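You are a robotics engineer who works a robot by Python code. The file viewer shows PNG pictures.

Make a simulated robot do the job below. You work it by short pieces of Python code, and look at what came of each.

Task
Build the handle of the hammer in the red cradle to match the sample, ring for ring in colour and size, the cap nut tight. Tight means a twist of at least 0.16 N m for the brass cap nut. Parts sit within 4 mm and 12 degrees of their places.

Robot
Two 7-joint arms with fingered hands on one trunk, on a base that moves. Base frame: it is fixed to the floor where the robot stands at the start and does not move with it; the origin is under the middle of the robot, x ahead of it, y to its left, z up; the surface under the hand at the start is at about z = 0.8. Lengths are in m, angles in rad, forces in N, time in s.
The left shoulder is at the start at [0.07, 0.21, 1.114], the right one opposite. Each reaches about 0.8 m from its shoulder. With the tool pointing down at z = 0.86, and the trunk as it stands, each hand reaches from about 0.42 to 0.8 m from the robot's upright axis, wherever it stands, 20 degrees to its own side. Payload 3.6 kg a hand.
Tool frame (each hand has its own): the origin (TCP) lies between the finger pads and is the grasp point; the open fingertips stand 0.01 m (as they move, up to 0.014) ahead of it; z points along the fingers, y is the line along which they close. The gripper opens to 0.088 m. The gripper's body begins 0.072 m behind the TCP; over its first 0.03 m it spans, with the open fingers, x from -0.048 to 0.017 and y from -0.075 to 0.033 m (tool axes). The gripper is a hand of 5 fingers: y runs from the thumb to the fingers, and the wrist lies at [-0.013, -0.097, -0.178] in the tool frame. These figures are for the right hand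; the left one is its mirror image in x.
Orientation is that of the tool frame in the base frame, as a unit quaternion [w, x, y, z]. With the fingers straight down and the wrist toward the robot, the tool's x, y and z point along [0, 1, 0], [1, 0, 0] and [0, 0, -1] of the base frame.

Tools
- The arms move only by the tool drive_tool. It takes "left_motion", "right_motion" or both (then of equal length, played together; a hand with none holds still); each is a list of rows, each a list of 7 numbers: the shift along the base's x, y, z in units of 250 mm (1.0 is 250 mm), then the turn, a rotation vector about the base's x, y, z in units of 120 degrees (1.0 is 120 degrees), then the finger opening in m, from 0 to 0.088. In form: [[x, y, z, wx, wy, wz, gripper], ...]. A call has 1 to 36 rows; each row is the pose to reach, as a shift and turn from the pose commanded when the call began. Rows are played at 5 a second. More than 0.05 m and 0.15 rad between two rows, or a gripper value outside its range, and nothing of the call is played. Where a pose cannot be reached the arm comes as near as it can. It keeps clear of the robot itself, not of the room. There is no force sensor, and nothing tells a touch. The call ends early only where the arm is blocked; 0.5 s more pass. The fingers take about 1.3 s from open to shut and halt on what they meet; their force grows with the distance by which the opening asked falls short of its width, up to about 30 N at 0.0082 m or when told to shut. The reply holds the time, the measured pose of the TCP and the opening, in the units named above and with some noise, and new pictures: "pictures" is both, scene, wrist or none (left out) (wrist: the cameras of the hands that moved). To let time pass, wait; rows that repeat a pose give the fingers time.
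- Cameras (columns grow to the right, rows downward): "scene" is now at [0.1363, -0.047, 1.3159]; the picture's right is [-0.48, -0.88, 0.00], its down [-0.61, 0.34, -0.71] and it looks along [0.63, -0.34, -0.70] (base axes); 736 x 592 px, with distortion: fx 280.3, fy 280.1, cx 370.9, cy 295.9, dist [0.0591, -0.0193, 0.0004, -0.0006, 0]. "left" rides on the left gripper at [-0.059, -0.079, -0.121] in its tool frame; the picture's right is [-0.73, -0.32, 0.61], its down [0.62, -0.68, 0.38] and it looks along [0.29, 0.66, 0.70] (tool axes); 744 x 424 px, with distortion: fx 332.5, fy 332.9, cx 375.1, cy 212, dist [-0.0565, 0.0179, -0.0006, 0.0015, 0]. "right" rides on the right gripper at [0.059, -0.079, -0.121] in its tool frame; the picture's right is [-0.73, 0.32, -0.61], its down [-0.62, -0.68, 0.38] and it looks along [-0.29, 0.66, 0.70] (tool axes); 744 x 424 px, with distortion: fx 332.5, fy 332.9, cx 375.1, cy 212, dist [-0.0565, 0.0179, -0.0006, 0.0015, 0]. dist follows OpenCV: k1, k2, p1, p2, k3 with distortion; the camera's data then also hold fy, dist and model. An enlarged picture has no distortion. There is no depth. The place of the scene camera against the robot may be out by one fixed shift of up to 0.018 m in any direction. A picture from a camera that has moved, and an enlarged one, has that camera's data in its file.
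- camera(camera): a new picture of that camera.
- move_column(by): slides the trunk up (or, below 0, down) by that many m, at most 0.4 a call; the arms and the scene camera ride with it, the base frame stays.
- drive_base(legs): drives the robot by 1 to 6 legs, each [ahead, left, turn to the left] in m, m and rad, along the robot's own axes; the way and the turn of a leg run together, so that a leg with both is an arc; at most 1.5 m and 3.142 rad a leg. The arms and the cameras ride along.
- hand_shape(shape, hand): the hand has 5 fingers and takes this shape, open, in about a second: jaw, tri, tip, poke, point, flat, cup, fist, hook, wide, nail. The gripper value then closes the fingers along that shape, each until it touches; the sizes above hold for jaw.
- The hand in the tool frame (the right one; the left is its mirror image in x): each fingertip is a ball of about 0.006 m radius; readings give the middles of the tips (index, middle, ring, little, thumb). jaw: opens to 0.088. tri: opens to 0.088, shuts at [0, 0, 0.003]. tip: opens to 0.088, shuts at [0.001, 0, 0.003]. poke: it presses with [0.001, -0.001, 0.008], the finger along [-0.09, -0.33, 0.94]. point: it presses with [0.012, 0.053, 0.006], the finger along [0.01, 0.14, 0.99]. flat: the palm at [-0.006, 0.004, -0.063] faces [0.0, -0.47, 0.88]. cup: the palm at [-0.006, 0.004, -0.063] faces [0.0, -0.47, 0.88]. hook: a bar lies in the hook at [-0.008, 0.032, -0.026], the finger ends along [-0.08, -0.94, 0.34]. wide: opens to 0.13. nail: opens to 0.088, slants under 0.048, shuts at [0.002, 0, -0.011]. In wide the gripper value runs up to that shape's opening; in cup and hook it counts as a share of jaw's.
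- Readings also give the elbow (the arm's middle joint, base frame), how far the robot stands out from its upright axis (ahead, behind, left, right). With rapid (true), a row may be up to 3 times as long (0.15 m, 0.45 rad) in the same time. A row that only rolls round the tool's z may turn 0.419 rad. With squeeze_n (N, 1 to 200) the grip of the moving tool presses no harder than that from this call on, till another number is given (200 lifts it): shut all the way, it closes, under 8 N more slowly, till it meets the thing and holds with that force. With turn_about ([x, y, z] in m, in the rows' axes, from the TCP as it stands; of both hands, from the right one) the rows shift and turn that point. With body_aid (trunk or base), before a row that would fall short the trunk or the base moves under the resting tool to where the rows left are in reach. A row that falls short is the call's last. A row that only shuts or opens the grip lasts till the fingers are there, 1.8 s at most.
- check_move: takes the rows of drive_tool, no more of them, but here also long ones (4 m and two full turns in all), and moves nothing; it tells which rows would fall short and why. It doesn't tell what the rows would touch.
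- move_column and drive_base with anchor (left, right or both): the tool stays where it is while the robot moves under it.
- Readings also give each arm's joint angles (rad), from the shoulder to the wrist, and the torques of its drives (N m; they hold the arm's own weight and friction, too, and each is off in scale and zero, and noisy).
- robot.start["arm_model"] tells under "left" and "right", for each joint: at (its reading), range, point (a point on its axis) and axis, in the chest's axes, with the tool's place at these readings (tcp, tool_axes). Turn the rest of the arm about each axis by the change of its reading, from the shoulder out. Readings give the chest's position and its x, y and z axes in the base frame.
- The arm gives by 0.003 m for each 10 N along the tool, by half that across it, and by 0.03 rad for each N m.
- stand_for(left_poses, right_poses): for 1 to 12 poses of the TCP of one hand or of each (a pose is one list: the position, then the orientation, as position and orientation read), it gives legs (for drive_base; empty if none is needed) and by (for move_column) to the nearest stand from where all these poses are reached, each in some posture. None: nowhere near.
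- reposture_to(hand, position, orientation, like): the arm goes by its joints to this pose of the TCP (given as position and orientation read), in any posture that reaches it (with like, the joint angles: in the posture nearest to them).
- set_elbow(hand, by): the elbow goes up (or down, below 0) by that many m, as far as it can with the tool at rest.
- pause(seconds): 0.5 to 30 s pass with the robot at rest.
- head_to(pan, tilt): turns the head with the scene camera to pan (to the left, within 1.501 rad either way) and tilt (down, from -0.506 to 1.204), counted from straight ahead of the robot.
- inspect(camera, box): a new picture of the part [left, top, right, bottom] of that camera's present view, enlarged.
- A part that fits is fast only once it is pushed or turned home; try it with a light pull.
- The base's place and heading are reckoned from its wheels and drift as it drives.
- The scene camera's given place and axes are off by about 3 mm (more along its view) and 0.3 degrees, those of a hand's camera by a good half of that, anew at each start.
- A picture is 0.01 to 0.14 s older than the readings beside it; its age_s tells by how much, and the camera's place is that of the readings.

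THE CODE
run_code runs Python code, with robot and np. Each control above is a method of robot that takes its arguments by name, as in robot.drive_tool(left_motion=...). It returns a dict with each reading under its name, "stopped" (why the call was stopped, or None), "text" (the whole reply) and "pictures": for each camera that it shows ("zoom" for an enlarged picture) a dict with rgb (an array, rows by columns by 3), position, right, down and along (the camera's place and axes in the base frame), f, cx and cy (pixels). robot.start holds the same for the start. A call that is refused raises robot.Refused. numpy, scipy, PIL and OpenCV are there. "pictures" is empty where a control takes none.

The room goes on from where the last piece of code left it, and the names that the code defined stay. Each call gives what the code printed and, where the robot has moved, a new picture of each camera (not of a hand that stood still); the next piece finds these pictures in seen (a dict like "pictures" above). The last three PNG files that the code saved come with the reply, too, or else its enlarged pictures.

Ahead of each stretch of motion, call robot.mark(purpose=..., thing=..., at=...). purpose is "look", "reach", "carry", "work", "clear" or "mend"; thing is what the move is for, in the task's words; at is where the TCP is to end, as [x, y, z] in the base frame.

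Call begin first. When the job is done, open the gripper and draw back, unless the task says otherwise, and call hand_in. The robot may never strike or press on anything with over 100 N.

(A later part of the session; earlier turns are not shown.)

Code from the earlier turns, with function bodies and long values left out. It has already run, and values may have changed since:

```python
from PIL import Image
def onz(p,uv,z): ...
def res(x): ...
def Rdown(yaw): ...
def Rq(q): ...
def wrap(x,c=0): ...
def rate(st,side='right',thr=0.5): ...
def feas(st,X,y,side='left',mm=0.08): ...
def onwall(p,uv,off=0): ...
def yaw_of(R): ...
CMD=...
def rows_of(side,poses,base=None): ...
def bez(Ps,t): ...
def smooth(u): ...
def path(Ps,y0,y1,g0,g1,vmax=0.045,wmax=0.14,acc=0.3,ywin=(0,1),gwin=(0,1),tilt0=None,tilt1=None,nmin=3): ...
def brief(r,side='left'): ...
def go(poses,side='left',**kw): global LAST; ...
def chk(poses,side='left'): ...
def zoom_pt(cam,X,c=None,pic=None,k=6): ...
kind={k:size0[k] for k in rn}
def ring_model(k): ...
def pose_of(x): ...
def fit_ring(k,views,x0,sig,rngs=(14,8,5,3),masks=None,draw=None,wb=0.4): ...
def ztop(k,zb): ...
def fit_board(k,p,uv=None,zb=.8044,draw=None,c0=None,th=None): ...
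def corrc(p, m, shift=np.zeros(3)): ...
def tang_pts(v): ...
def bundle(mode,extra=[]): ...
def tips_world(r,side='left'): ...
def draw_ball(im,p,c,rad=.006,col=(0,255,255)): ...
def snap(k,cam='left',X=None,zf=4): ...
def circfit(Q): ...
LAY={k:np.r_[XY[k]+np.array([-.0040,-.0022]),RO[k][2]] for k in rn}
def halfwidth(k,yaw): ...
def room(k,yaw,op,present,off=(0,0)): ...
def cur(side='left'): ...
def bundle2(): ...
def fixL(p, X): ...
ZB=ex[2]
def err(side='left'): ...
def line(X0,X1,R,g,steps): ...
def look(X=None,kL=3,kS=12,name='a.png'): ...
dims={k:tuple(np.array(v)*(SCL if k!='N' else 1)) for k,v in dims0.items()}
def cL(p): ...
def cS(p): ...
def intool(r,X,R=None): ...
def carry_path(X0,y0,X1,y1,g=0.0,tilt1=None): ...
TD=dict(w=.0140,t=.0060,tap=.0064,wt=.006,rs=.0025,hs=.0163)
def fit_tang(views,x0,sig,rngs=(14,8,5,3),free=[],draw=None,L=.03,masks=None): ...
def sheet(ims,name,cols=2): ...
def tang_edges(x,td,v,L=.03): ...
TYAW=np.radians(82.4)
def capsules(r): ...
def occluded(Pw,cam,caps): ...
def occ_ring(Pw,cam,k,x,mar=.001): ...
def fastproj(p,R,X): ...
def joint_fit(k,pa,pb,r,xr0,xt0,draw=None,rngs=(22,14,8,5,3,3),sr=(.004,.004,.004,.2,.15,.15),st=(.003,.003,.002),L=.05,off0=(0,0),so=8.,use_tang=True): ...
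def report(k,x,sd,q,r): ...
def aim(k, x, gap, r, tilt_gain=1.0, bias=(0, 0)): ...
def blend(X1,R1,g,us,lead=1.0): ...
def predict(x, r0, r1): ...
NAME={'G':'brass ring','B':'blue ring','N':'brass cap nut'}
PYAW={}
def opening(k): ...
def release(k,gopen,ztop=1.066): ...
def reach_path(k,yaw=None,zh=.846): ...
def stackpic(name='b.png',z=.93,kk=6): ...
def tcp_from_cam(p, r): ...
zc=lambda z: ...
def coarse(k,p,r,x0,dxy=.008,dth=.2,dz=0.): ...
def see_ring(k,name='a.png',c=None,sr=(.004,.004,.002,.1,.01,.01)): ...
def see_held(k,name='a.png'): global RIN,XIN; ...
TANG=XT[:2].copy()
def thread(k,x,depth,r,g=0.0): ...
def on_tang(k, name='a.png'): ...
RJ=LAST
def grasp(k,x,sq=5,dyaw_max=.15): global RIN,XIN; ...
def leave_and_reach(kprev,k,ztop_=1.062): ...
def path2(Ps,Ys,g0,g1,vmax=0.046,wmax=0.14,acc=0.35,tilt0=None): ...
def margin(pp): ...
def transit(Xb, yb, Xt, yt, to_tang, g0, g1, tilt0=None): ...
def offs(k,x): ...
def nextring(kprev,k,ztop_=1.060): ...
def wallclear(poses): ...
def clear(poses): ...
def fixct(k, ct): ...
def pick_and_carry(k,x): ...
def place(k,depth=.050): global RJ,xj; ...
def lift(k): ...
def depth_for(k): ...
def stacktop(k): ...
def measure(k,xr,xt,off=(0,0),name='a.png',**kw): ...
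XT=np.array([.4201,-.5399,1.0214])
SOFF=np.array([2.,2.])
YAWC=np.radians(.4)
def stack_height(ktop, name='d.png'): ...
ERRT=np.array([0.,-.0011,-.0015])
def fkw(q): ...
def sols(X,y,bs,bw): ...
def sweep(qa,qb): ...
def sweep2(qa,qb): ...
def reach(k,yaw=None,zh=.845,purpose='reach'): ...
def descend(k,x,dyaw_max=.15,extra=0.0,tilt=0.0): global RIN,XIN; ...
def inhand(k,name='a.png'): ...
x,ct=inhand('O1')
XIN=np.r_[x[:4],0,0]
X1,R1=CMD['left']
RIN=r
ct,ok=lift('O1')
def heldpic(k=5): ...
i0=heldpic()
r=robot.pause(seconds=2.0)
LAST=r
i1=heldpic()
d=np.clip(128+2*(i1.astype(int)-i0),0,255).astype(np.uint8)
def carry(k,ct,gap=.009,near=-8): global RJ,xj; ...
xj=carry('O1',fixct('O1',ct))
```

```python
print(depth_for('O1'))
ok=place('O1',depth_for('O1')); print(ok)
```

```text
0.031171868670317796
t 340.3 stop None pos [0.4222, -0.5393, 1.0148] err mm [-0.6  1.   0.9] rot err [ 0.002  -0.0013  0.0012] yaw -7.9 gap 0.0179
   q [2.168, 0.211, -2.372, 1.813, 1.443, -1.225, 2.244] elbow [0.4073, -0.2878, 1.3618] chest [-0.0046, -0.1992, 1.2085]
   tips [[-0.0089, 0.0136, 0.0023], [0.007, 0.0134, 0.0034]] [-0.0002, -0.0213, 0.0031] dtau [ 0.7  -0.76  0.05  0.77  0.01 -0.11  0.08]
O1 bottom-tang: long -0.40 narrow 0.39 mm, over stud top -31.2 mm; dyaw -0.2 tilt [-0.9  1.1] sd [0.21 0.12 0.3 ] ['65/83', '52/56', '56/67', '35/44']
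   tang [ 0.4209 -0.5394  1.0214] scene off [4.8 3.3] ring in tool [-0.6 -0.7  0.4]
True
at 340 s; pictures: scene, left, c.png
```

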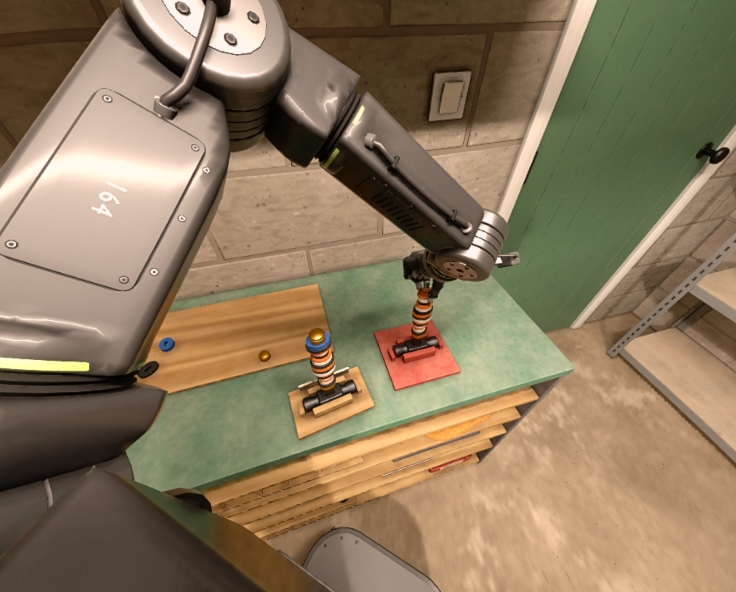

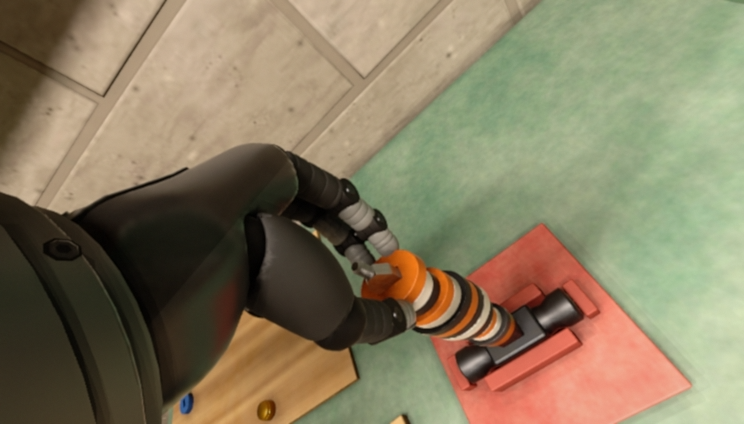

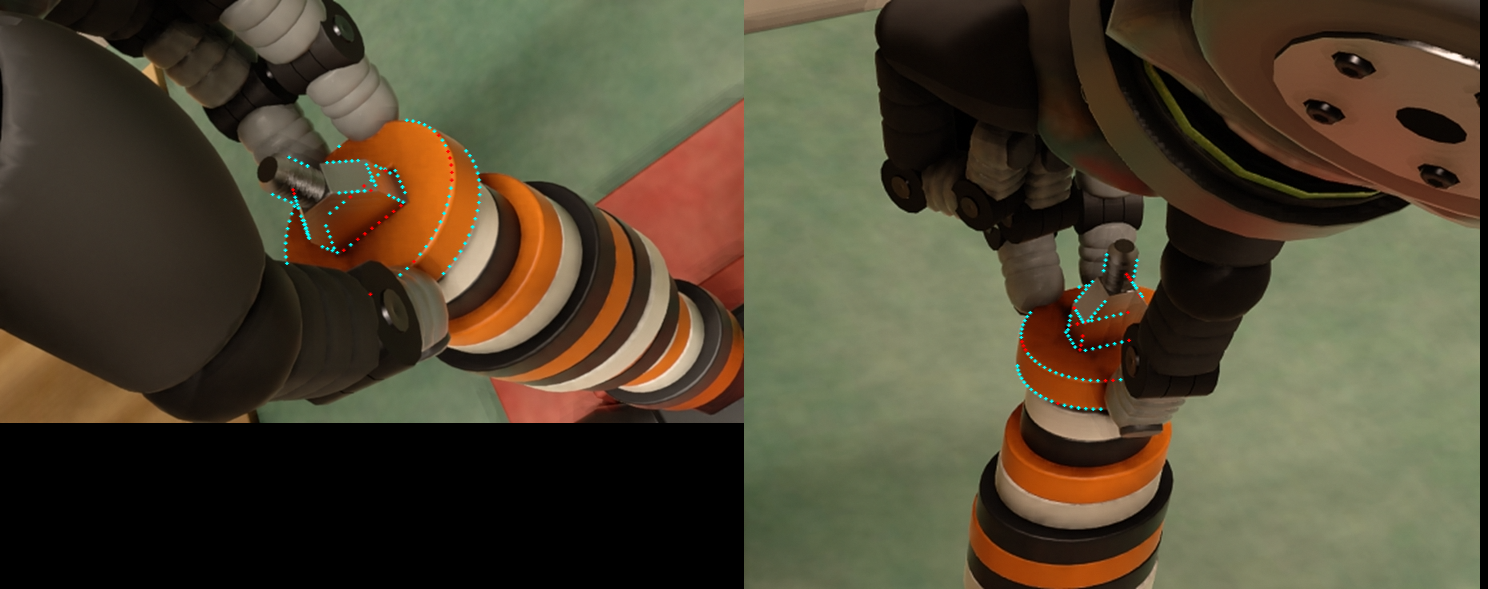

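```python
def table(X,y,lo=6,hi=24):
    print('--',np.round(X,3),y)
    for bs in (0,1):
        Q,o=sols(X,y,bs,0)
        for i in range(lo,hi):
            if o['ms'][bs][i]>0 and Q[i,0]>.6: print('  ',bs,i*5,Q[i].round(2),'mw %.2f'%o['mw'][0][i])
for z in (.845,.819):
    table([.623,.031,z],41)
for z in (.845,.819):
    table([.680,-.003,z],-81)
table([.680,-.003,.819],99,0,30)
print(PYAW['K1'],PYAW['B'])
```

```text
-- [0.623 0.031 0.845] 41
   1 45 [ 0.64  1.84 -1.54  1.9   0.68 -0.95  2.27] mw 0.47
   1 50 [ 0.9   1.84 -1.73  1.9   0.67 -0.99  2.2 ] mw 0.42
   1 55 [ 1.14  1.86 -1.91  1.9   0.66 -1.04  2.13] mw 0.38
   1 60 [ 1.35  1.89 -2.06  1.9   0.64 -1.08  2.07] mw 0.33
   1 65 [ 1.53  1.93 -2.18  1.9   0.62 -1.12  2.  ] mw 0.29
   1 70 [ 1.68  1.97 -2.26  1.9   0.6  -1.17  1.94] mw 0.25
   1 75 [ 1.81  2.01 -2.33  1.9   0.57 -1.21  1.87] mw 0.21
   1 80 [ 1.92  2.06 -2.37  1.9   0.55 -1.25  1.81] mw 0.17
   1 85 [ 2.01  2.11 -2.4   1.9   0.52 -1.28  1.74] mw 0.13
   1 90 [ 2.1   2.16 -2.42  1.9   0.49 -1.32  1.67] mw 0.10
   1 95 [ 2.18  2.22 -2.43  1.9   0.46 -1.35  1.61] mw 0.06
   1 100 [ 2.25  2.27 -2.43  1.9   0.42 -1.38  1.54] mw 0.03
   1 105 [ 2.32  2.32 -2.43  1.9   0.38 -1.41  1.47] mw 0.00
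   1 110 [ 2.38  2.37 -2.43  1.9   0.34 -1.43  1.4 ] mw -0.02
   1 115 [ 2.44  2.43 -2.41  1.9   0.3  -1.46  1.34] mw -0.04
-- [0.623 0.031 0.819] 41
   1 45 [ 0.76  1.77 -1.68  1.84  0.63 -0.94  2.3 ] mw 0.47
   1 50 [ 1.07  1.79 -1.94  1.84  0.62 -0.98  2.23] mw 0.43
   1 55 [ 1.33  1.82 -2.14  1.84  0.6  -1.02  2.16] mw 0.39
   1 60 [ 1.54  1.86 -2.28  1.84  0.59 -1.06  2.09] mw 0.35
   1 65 [ 1.7   1.91 -2.38  1.84  0.57 -1.1   2.02] mw 0.31
   1 70 [ 1.83  1.96 -2.44  1.84  0.55 -1.14  1.96] mw 0.27
   1 75 [ 1.93  2.01 -2.48  1.84  0.52 -1.18  1.89] mw 0.24
   1 80 [ 2.02  2.06 -2.51  1.84  0.5  -1.21  1.82] mw 0.20
   1 85 [ 2.1   2.12 -2.52  1.84  0.47 -1.24  1.76] mw 0.17
   1 90 [ 2.18  2.18 -2.53  1.84  0.44 -1.28  1.69] mw 0.14
   1 95 [ 2.24  2.23 -2.53  1.84  0.41 -1.3   1.62] mw 0.11
   1 100 [ 2.3   2.29 -2.52  1.84  0.37 -1.33  1.55] mw 0.08
   1 105 [ 2.36  2.34 -2.51  1.84  0.34 -1.36  1.49] mw 0.06
   1 110 [ 2.42  2.39 -2.49  1.84  0.3  -1.38  1.42] mw 0.04
   1 115 [ 2.47  2.45 -2.47  1.84  0.26 -1.4   1.35] mw 0.02
-- [ 0.68  -0.003  0.845] -81
   0 30 [ 2.66  1.46  2.54  1.03 -3.01 -0.92 -2.04] mw -0.15
   0 35 [ 2.96  1.49  2.32  1.03 -3.12 -0.92 -1.99] mw -0.26
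   1 45 [ 1.14  1.63 -1.98  1.03  2.95 -0.92 -1.88] mw -0.08
   1 50 [ 1.63  1.65 -2.39  1.03  2.84 -0.93 -1.82] mw 0.02
   1 105 [ 2.65  2.05 -2.55  1.03  1.83 -1.28 -1.46] mw 0.14
   1 110 [ 2.7   2.09 -2.51  1.03  1.75 -1.32 -1.45] mw 0.09
   1 115 [ 2.75  2.12 -2.48  1.03  1.67 -1.36 -1.45] mw 0.05
-- [ 0.68  -0.003  0.819] -81
   1 115 [ 2.82  2.14 -2.56  0.95  1.67 -1.33 -1.51] mw 0.08
-- [ 0.68  -0.003  0.819] 99
   0 45 [ 1.66  1.29 -2.53  1.21  1.52 -1.3   2.58] mw 0.12
   0 50 [ 1.54  1.33 -2.34  1.21  1.45 -1.35  2.57] mw 0.07
   0 55 [ 1.37  1.36 -2.1   1.21  1.38 -1.4   2.56] mw 0.02
   0 60 [ 1.14  1.38 -1.8   1.21  1.31 -1.45  2.55] mw -0.03
   0 65 [ 0.89  1.38 -1.48  1.21  1.24 -1.5   2.54] mw -0.08
   0 70 [ 0.64  1.37 -1.17  1.21  1.17 -1.54  2.52] mw -0.13
40.711799663366776 -81.31816426043451
at 340 s; pictures: none, as the robot has not moved
```

```python
xk=nextring('O1','K1')
stack_height('O1')
```

```text
t 343.1 stop None pos [0.4245, -0.5409, 1.0599] err mm [ 1.7 -0.6 -0.1] rot err [ 0.002  -0.0013  0.0012] yaw -7.9 gap 0.0376
   q [2.244, 0.25, -2.316, 1.81, 1.515, -1.281, 2.149] elbow [0.4033, -0.2703, 1.3783] chest [-0.0043, -0.1993, 1.2085]
transit 20 (0.1, 45, -0.08) margin 0.10 arm clear 0.139 hand clear [0.108 0.026]
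t 348.3 stop None pos [0.6228, 0.0327, 0.8456] err mm [-0.8 -1.   0.6] rot err [-0.0008 -0.0018  0.0019] yaw 40.8 gap 0.0429
   q [1.597, 1.965, -2.215, 1.895, 0.604, -1.127, 1.96] elbow [0.3657, 0.1455, 1.1906] chest [-0.0022, -0.1963, 1.2082]
K1 seen [0.624  0.0321 0.8189] vs plan mm [ 0.9  1.4 -0.5] dyaw 1.8 tilt [0. 0.] 90/113 in tool [-1.2  0.5 26.7]
top of O1 under shoulder: measured 10.3, expected 10.5 mm xy [0.1 0.4] [0.28] [0.52]
at 348 s; pictures: scene, left, a.png, b.png, d.png
```

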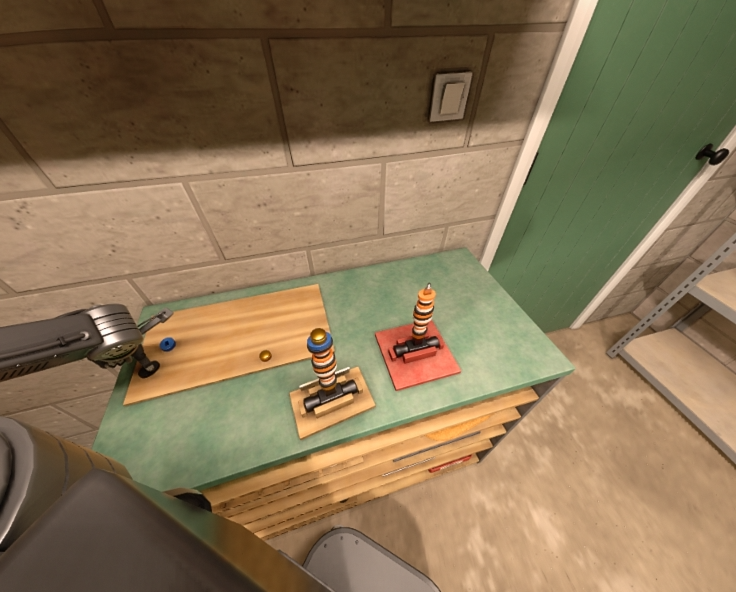

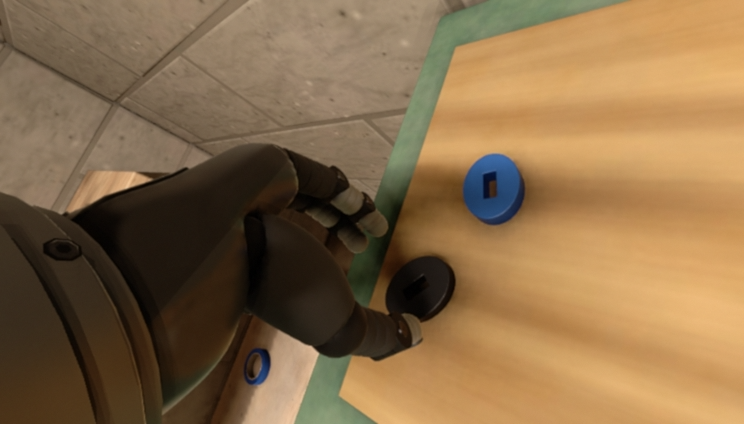

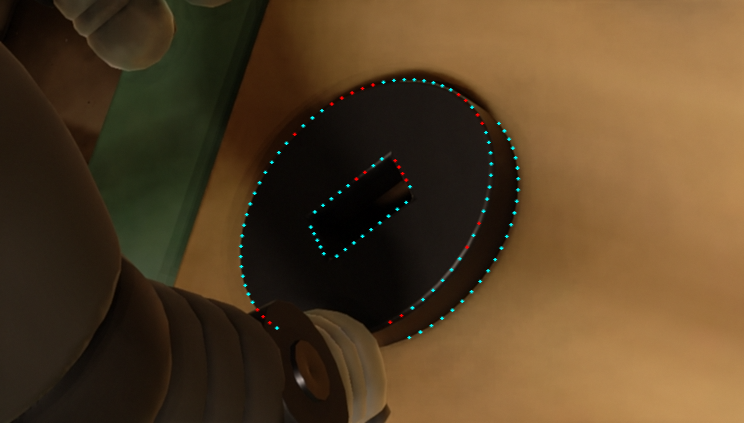

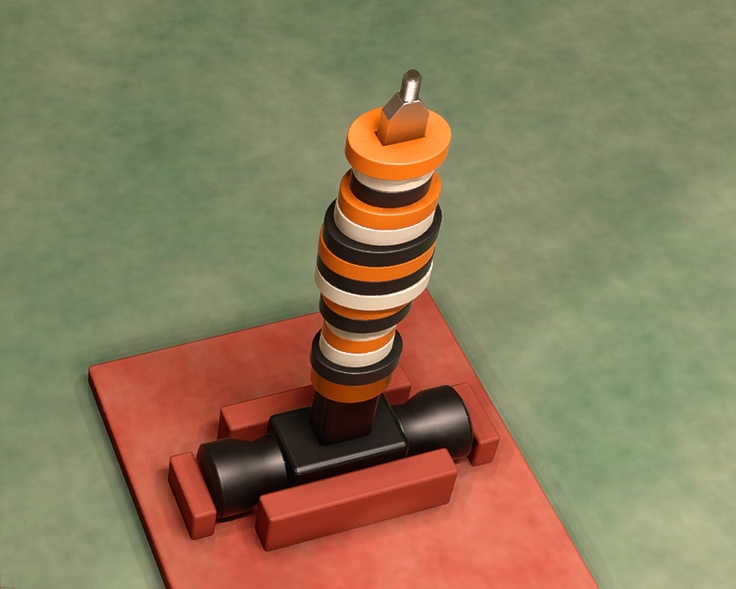

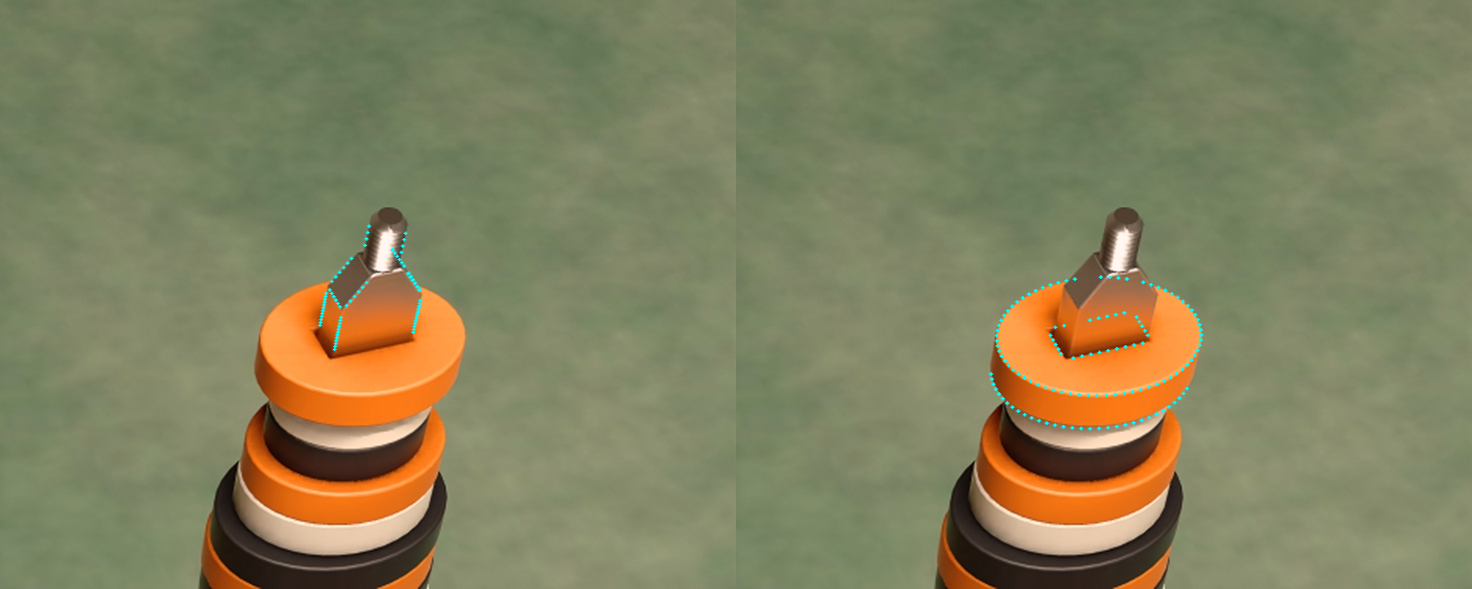

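```python
pl=cL(robot.camera(camera='left')['pictures']['left']); e1=onz(pl,(456,46),ZB-.0005); e2=onz(pl,(340,394),ZB-.0005); print(e1,e2)
u=(e1-e2)[:2]; u/=np.linalg.norm(u); n=np.array([u[1],-u[0]])
R=Rdown(xk[3]-np.pi/2)
for t in ([-.0075,.0275,0],[.0075,.0275,0],[0,-.028,0],[0,0,0]):
    p=xk[:3]+R@t; print(t,'inside by mm',round(float((p[:2]-e2[:2])@n*1e3),1))
xb,pb=see_ring('B','b.png'); print(np.degrees(xb[3]))
```

```text
[0.8047 0.0417 0.811 ] [0.5587 0.0735 0.811 ]
[-0.0075, 0.0275, 0] inside by mm 16.5
[0.0075, 0.0275, 0] inside by mm 6.8
[0, -0.028, 0] inside by mm 54.1
[0, 0, 0] inside by mm 32.7
B seen [ 0.681  -0.0017  0.8206] vs plan mm [ 1.   1.5 -0.8] dyaw -1.4 tilt [0.1 0. ] 128/128 in tool [-64.   21.5  25.2]
-172.70501224161086
at 348 s; pictures: b.png
```

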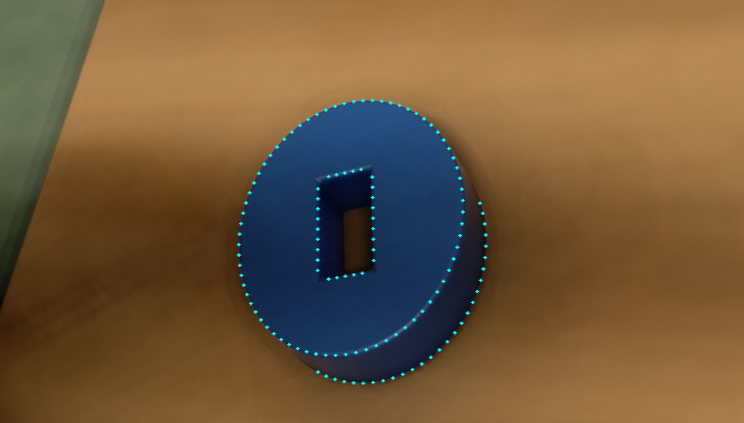

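```python
LAY['B']=np.array([xb[0],xb[1],xb[3]])
c=descend('K1',xk,tilt=-.035); x,ct=inhand('K1'); a,b=look(kL=4,kS=16,name='b.png')
```

```text
t 349.5 stop None pos [0.624, 0.0332, 0.8188] err mm [-0.5 -0.1  1.7] rot err [ 0.0018 -0.0007  0.0028] yaw 42.6 gap 0.043
   q [1.485, 1.838, -2.264, 1.834, 0.564, -1.079, 2.171] elbow [0.3914, 0.1252, 1.1967] chest [-0.0033, -0.1955, 1.211]
   tips [[-0.007, 0.027, 0.0033], [0.0075, 0.029, 0.0036]] [0.0013, -0.028, 0.003] tau [1.75, 0.24, 4.48, 0.74, 0.46, -0.03, -0.38]
K1 seen [0.6246 0.0352 0.8181] vs plan mm [ 0.6  3.  -0.7] dyaw 0.4 tilt [-0.   0.1] 105/128 in tool [1.  1.7 0.8]
   ring top in tool (camera) [1.  0.6 2. ]
at 350 s; pictures: scene, left, a.png, b.png
```

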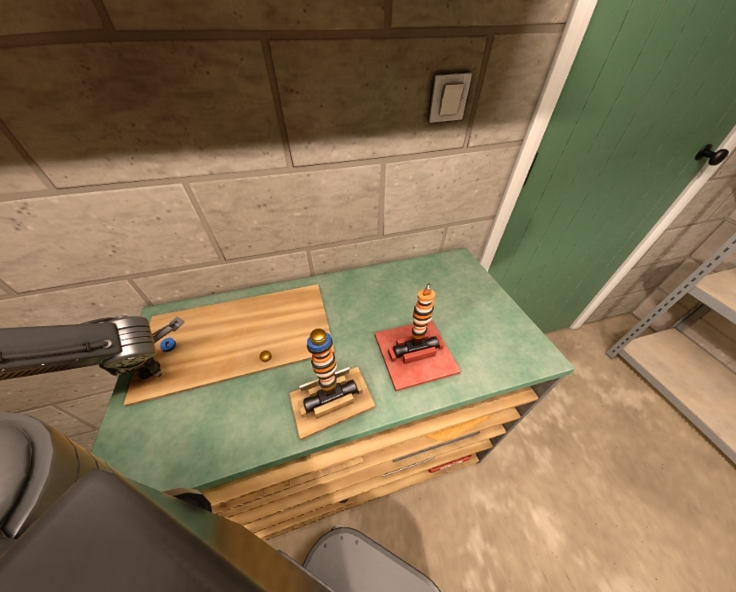

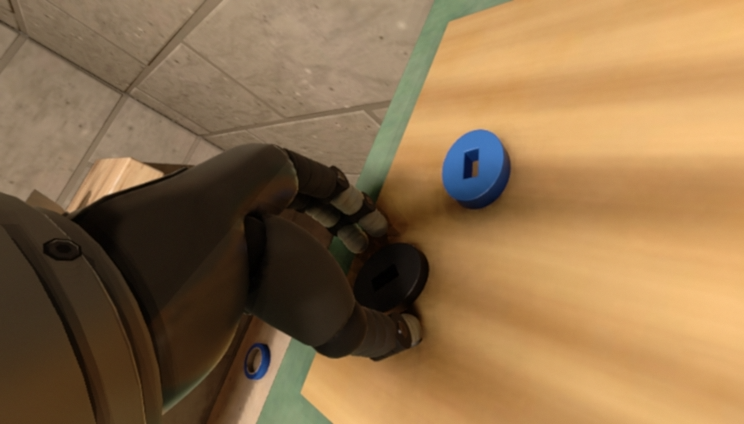

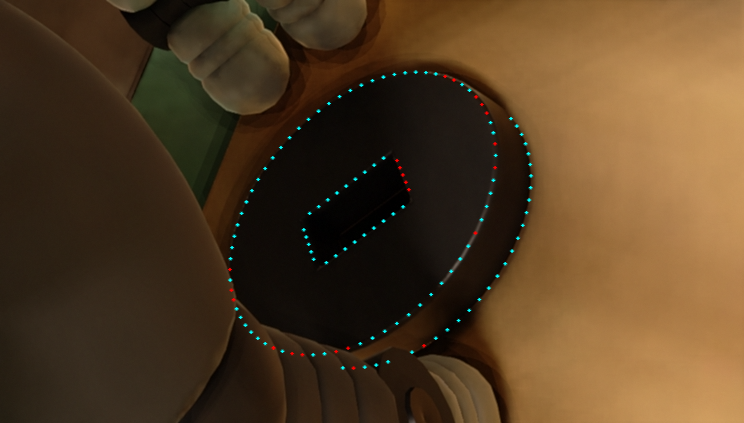

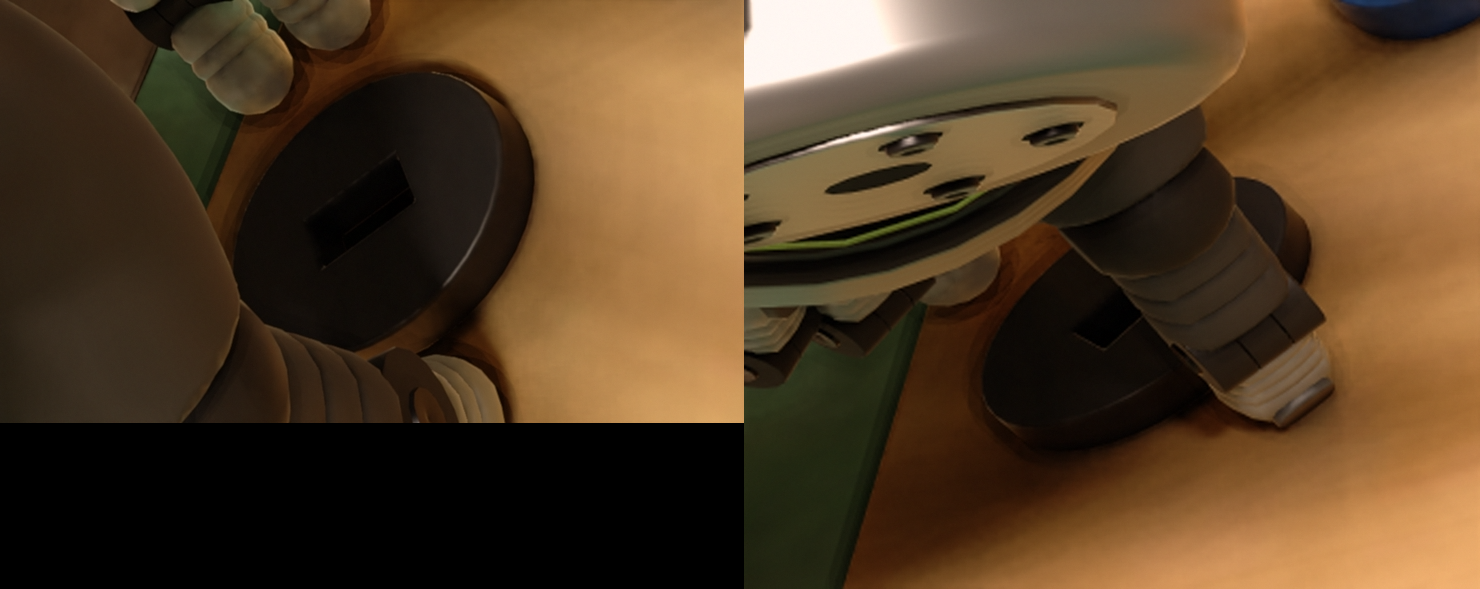

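```python
xb2,pb=see_ring('B','b.png'); pic=robot.camera(camera='left')['pictures']['left']; tc=tcp_from_cam(pic,LAST); print(tc,'board from B',xb2[2]-dims['B'][2],'TCP over board',tc[2]-(xb2[2]-dims['B'][2]))
print((tips_world(LAST)[:,2]).round(4))
```

```text
B seen [0.6815 0.0006 0.8209] vs plan mm [ 0.5  2.2 -0.5] dyaw 0.1 tilt [ 0.  -0.1] 106/129 in tool [-63.   20.3  -1.4]
[0.6248 0.0339 0.82  ] board from B 0.8110352645383214 TCP over board 0.009012425067452035
[0.8165 0.8163 0.8644 0.8701 0.8148]
at 350 s; pictures: b.png
```

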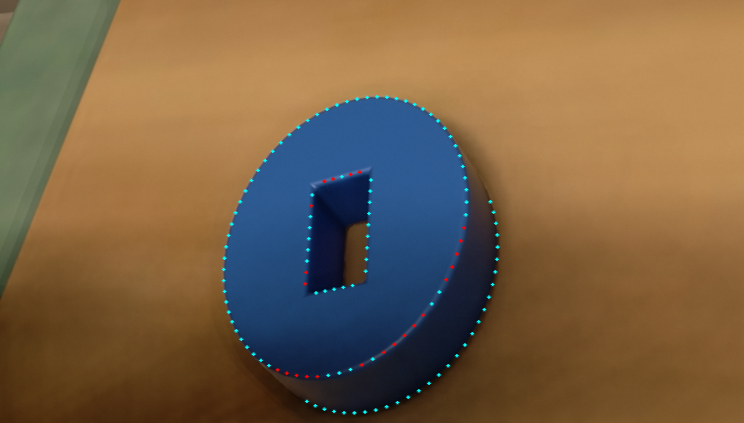

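```python
XIN=np.r_[x[:4],0,0]; RIN=LAST
X1,R1=CMD['left']; r=go([(X1,R1,0.0)],squeeze_n=5); print('   tips',r['left_fingertips'][:2],r['left_fingertips'][4]); RIN=r
see_held('K1')
ct,ok=lift('K1'); print(ok)
a,b=look(kL=4,kS=16,name='b.png')
```

```text
t 351.2 stop None pos [0.6227, 0.0319, 0.819] err mm [-1.8 -1.4  1.9] rot err [0.0008 0.0019 0.0029] yaw 42.6 gap 0.0226
   q [1.485, 1.838, -2.262, 1.834, 0.565, -1.077, 2.169] elbow [0.3914, 0.1252, 1.1967] chest [-0.0034, -0.1958, 1.2109]
   tips [[-0.0068, 0.0137, 0.004], [0.0071, 0.0123, 0.003]] [0.0012, -0.025, 0.003]
K1 held [0.6245 0.0304 0.8182] moved mm [-0.1 -4.7  0.1] dyaw -20.2 tilt [5.2 7.3] 52/97 in tool [-2.3  0.3  0.8]
t 352.5 stop None pos [0.6242, 0.0328, 0.8348] err mm [-0.3 -0.5 -0.3] rot err [0.0026 0.0011 0.0029] yaw 42.6 gap 0.0233
   q [1.388, 1.866, -2.136, 1.874, 0.59, -1.1, 2.143] elbow [0.3915, 0.1304, 1.2073] chest [-0.0021, -0.1955, 1.2087]
   tips [[-0.0068, 0.0143, 0.0037], [0.0066, 0.0144, 0.0028]] [-0.0005, -0.0253, 0.0029]
K1 held [0.625  0.0352 0.8345] moved mm [-1.   3.8  0.5] dyaw -3.0 tilt [8.3 5. ] 50/88 in tool [1.2 2.2 0.4]
   ct [-0.5  0.3  1.1] tilt 9.7
False
at 352 s; pictures: scene, left, a.png, c.png, b.png
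```

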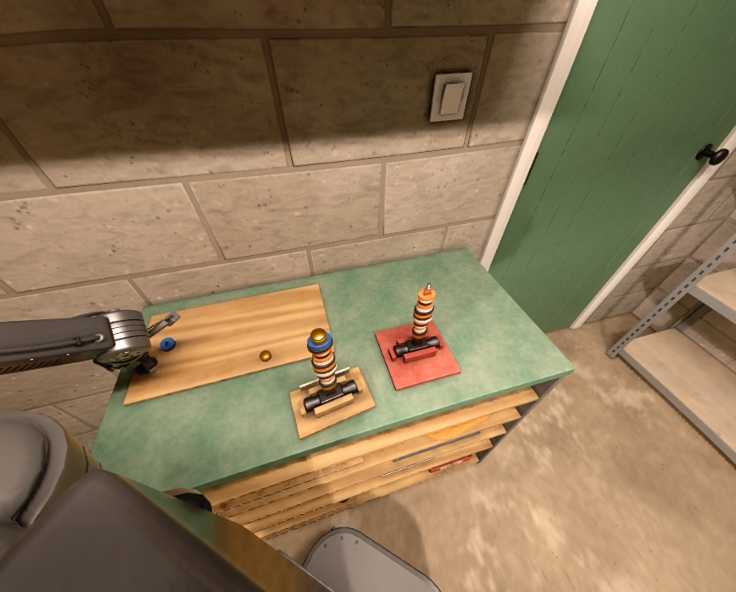

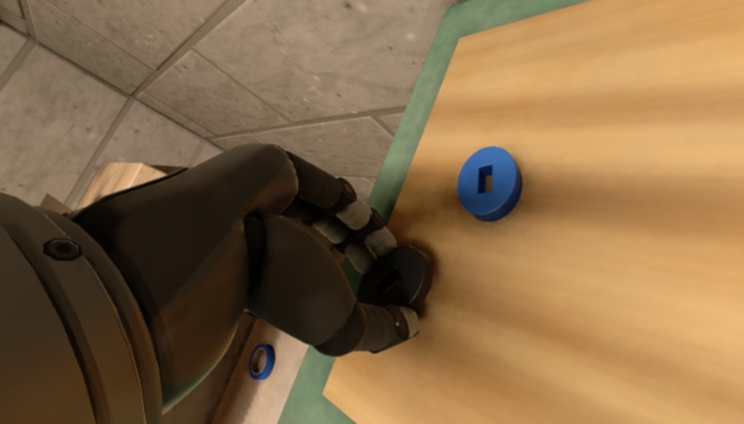

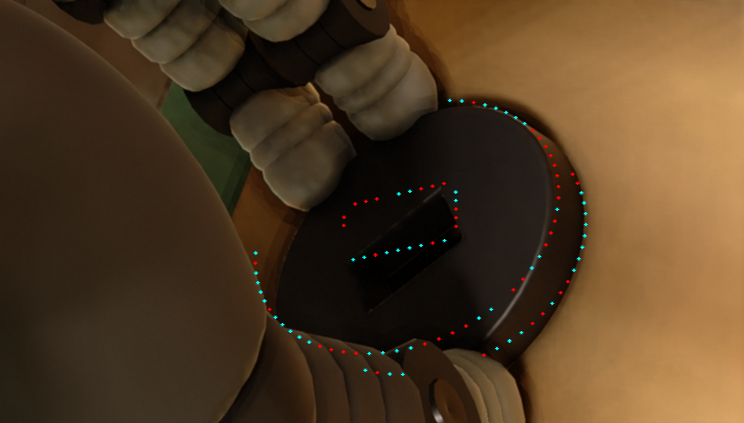

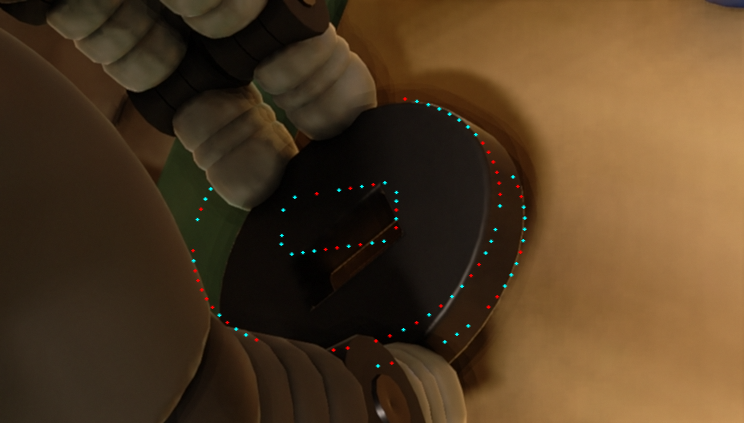

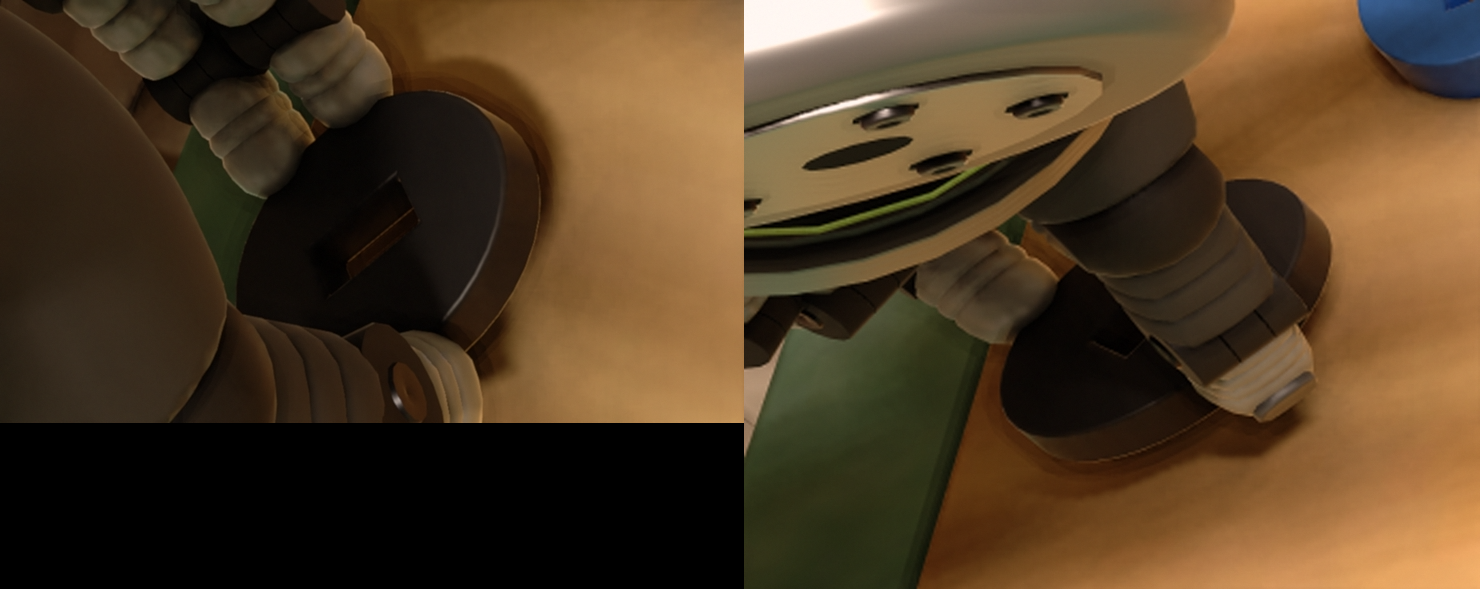

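```python
pa=cL(a); pb=cS(b); zt=LAST['left_position'][2]-.001
cs=np.array([onz(pa,uv,zt) for uv in [(397,174),(418,221),(328,297),(308,250)]]); c0=cs.mean(0); d=(cs[0]+cs[1]-cs[2]-cs[3])[:2]; th=wrap(2*(np.arctan2(d[1],d[0])-x[3]))/2+x[3]; print(c0,np.degrees(th),np.degrees(x[3]),np.linalg.norm(d)/2)
dr=[]; xx,sd,q=joint_fit('K1',pa,pb,LAST,np.r_[c0,th,0,0],np.array([0,0,2.]),draw=dr,rngs=(8,6,4,3,3),sr=(.002,.002,.001,.05,.05,.05),use_tang=False)
print(xx[:3],np.degrees(xx[3:6]),q,(intool(LAST,xx[:3])*1e3).round(1),xx[9:]); 
sheet([np.clip((d_/255.)**.55*255,0,255).astype(np.uint8) for d_ in dr],'a.png')
```

```text
[0.6218 0.0334 0.8338] 135.84814752411947 131.11497077130508 0.014879329328623243
[0.6219 0.0333 0.8338] [135.7235   0.4293  -0.8347] ['72/87', '0/0', '22/44', '0/0'] [ 2.  -1.4  0.9] [-0.9754  1.7338]
at 352 s; pictures: a.png
```

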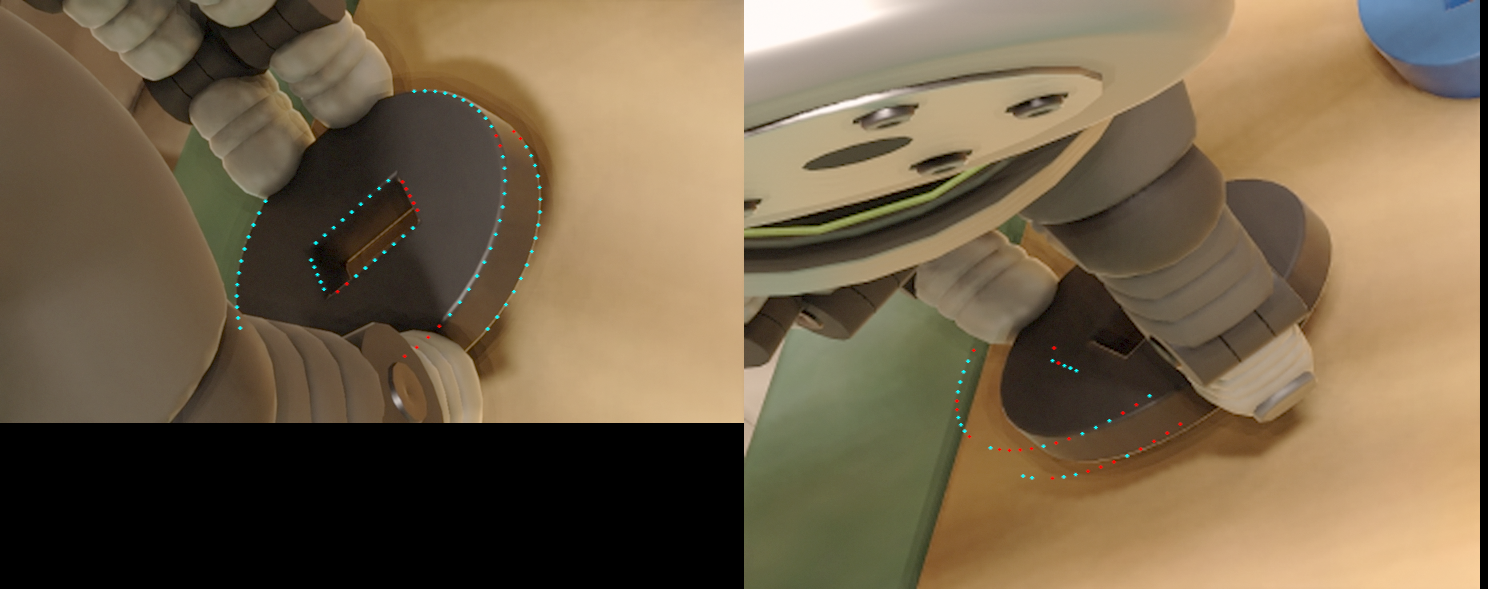

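```python
XIN=xx[:6].copy(); RIN=LAST
i0=heldpic(); r=robot.pause(seconds=1.5); LAST=r; i1=heldpic()
def shift_px(i0,i1,box=(250,100,620,400)):
    import cv2
    f=lambda i:np.sqrt(i[box[1]:box[3],box[0]:box[2]].mean(2)).astype(np.float32)
    return cv2.phaseCorrelate(f(i0),f(i1))
print(shift_px(i0,i1))
d=np.clip(128+3*(i1.astype(int)-i0),0,255).astype(np.uint8); Image.fromarray(np.hstack([np.clip((i1/255.)**.55*255,0,255).astype(np.uint8),d])).save('b.png')
pic=robot.camera(camera='left')['pictures']['left']; ct=Rq(r['left_orientation']).T@(XIN[:3]-tcp_from_cam(pic,r)); print(ct*1e3)
```

```text
((0.797436561717376, 0.9721425993458013), 0.5720231080457899)
[ 0.4257 -3.3492  2.0631]
at 354 s; pictures: scene, b.png
```

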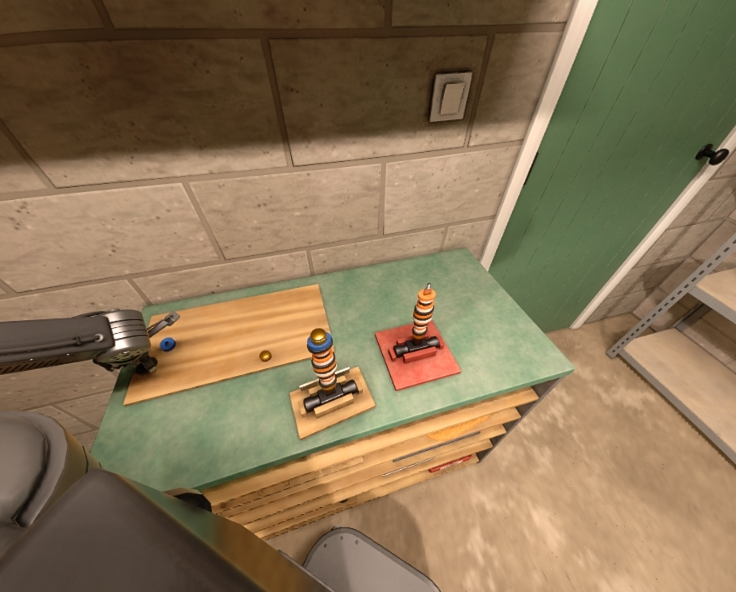

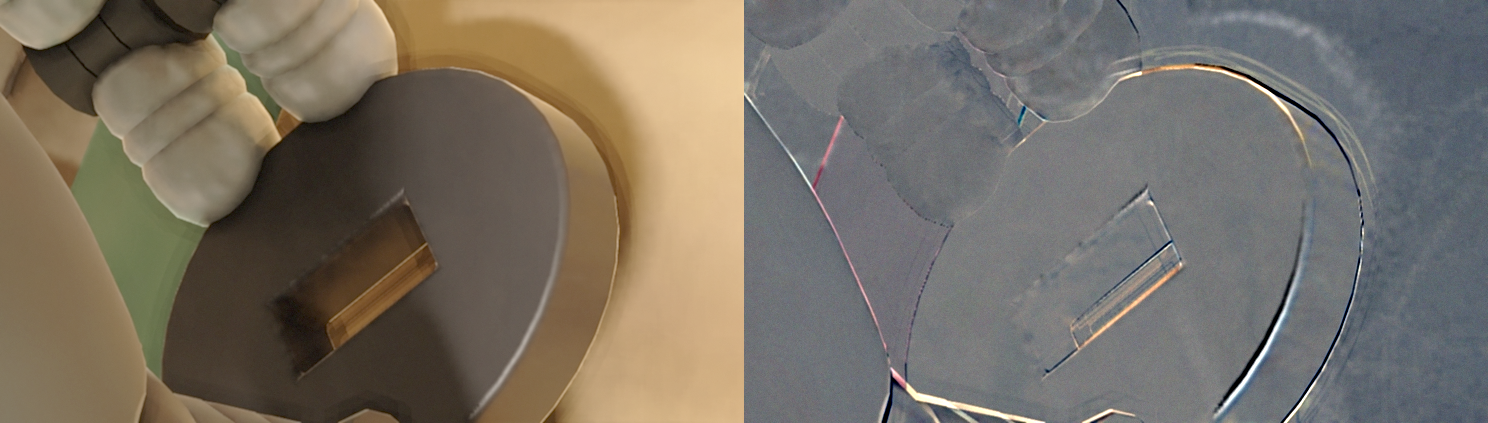

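```python
print(r['left_fingertips'][:2],r['left_fingertips'][4],r['left_finger_gap'])
r=robot.pause(seconds=1.5); LAST=r; i2=heldpic(); print(shift_px(i1,i2)); print(r['left_fingertips'][:2],r['left_fingertips'][4],r['left_finger_gap'])
d=np.clip(128+3*(i2.astype(int)-i1),0,255).astype(np.uint8); Image.fromarray(np.hstack([np.clip((i2/255.)**.55*255,0,255).astype(np.uint8),d])).save('b.png')
```

```text
[[-0.0068, 0.0143, 0.0037], [0.0066, 0.0144, 0.0028]] [0.001, -0.0237, 0.0033] 0.0216
((0.5230140159964094, -0.00861736292392834), 0.996350268758138)
[[-0.0068, 0.0143, 0.0037], [0.0066, 0.0144, 0.0028]] [0.001, -0.0237, 0.0033] 0.0216
at 355 s; pictures: scene, b.png
```

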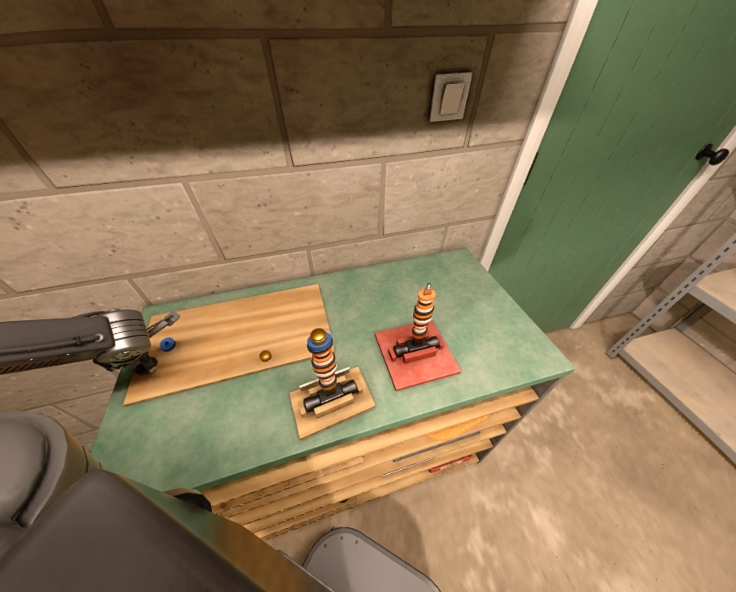

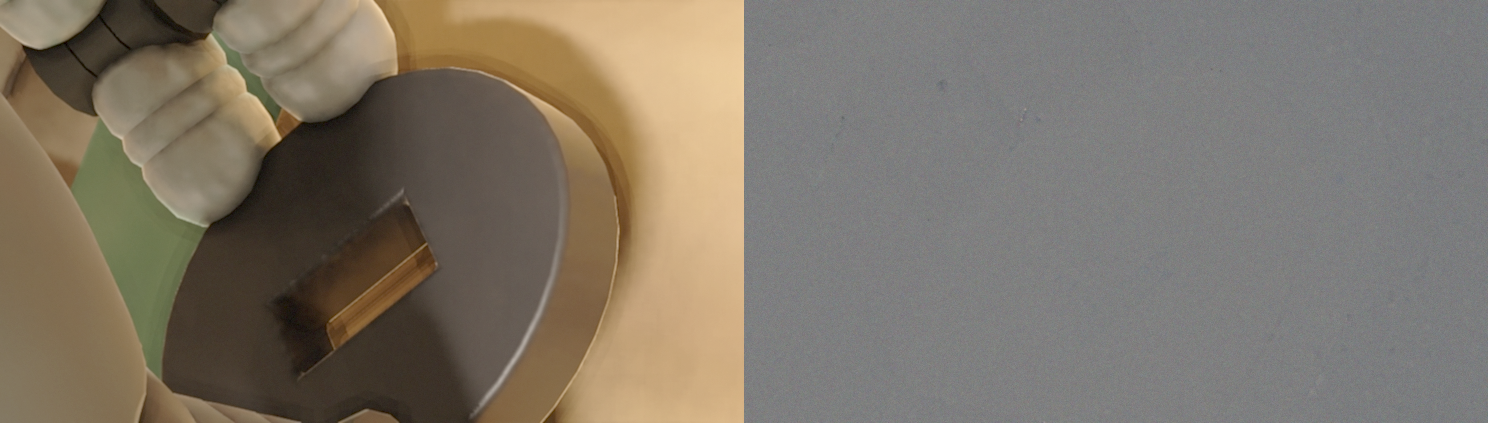

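```python
robot.mark(purpose='carry',thing=NAME['K1'],at=[*map(float,TANG),1.022])
xj=carry('K1',fixct('K1',ct),gap=.011)
```

```text
transit 20 (0.15, 45, -0.08) margin 0.12 arm clear 0.148 hand clear [0.113 0.051]
every row is in reach
t 360.7 stop None pos [0.4242, -0.5396, 1.059] err mm [-0.3 -0.4  0.4] rot err [-0.0011 -0.0004  0.0015] yaw -10.4 gap 0.0213
   q [2.206, 0.298, -2.265, 1.831, 1.447, -1.316, 2.124] elbow [0.4144, -0.264, 1.3721] chest [-0.0037, -0.1981, 1.2078]
   tips [[-0.0088, 0.0144, 0.0034], [0.0084, 0.0138, 0.0037]] [0.001, -0.0242, 0.0029]
K1 bottom-tang: long 0.26 narrow 0.48 mm, over stud top 13.2 mm; dyaw -0.8 tilt [-3.4  3. ] sd [0.16 0.09 0.21] ['67/85', '57/62', '51/62', '70/76']
   tang [ 0.42   -0.5398  1.0217] scene off [1.5 2.6] ring in tool [-0.1 -3.3 -0.2]
at 361 s; pictures: scene, left, a.png
```

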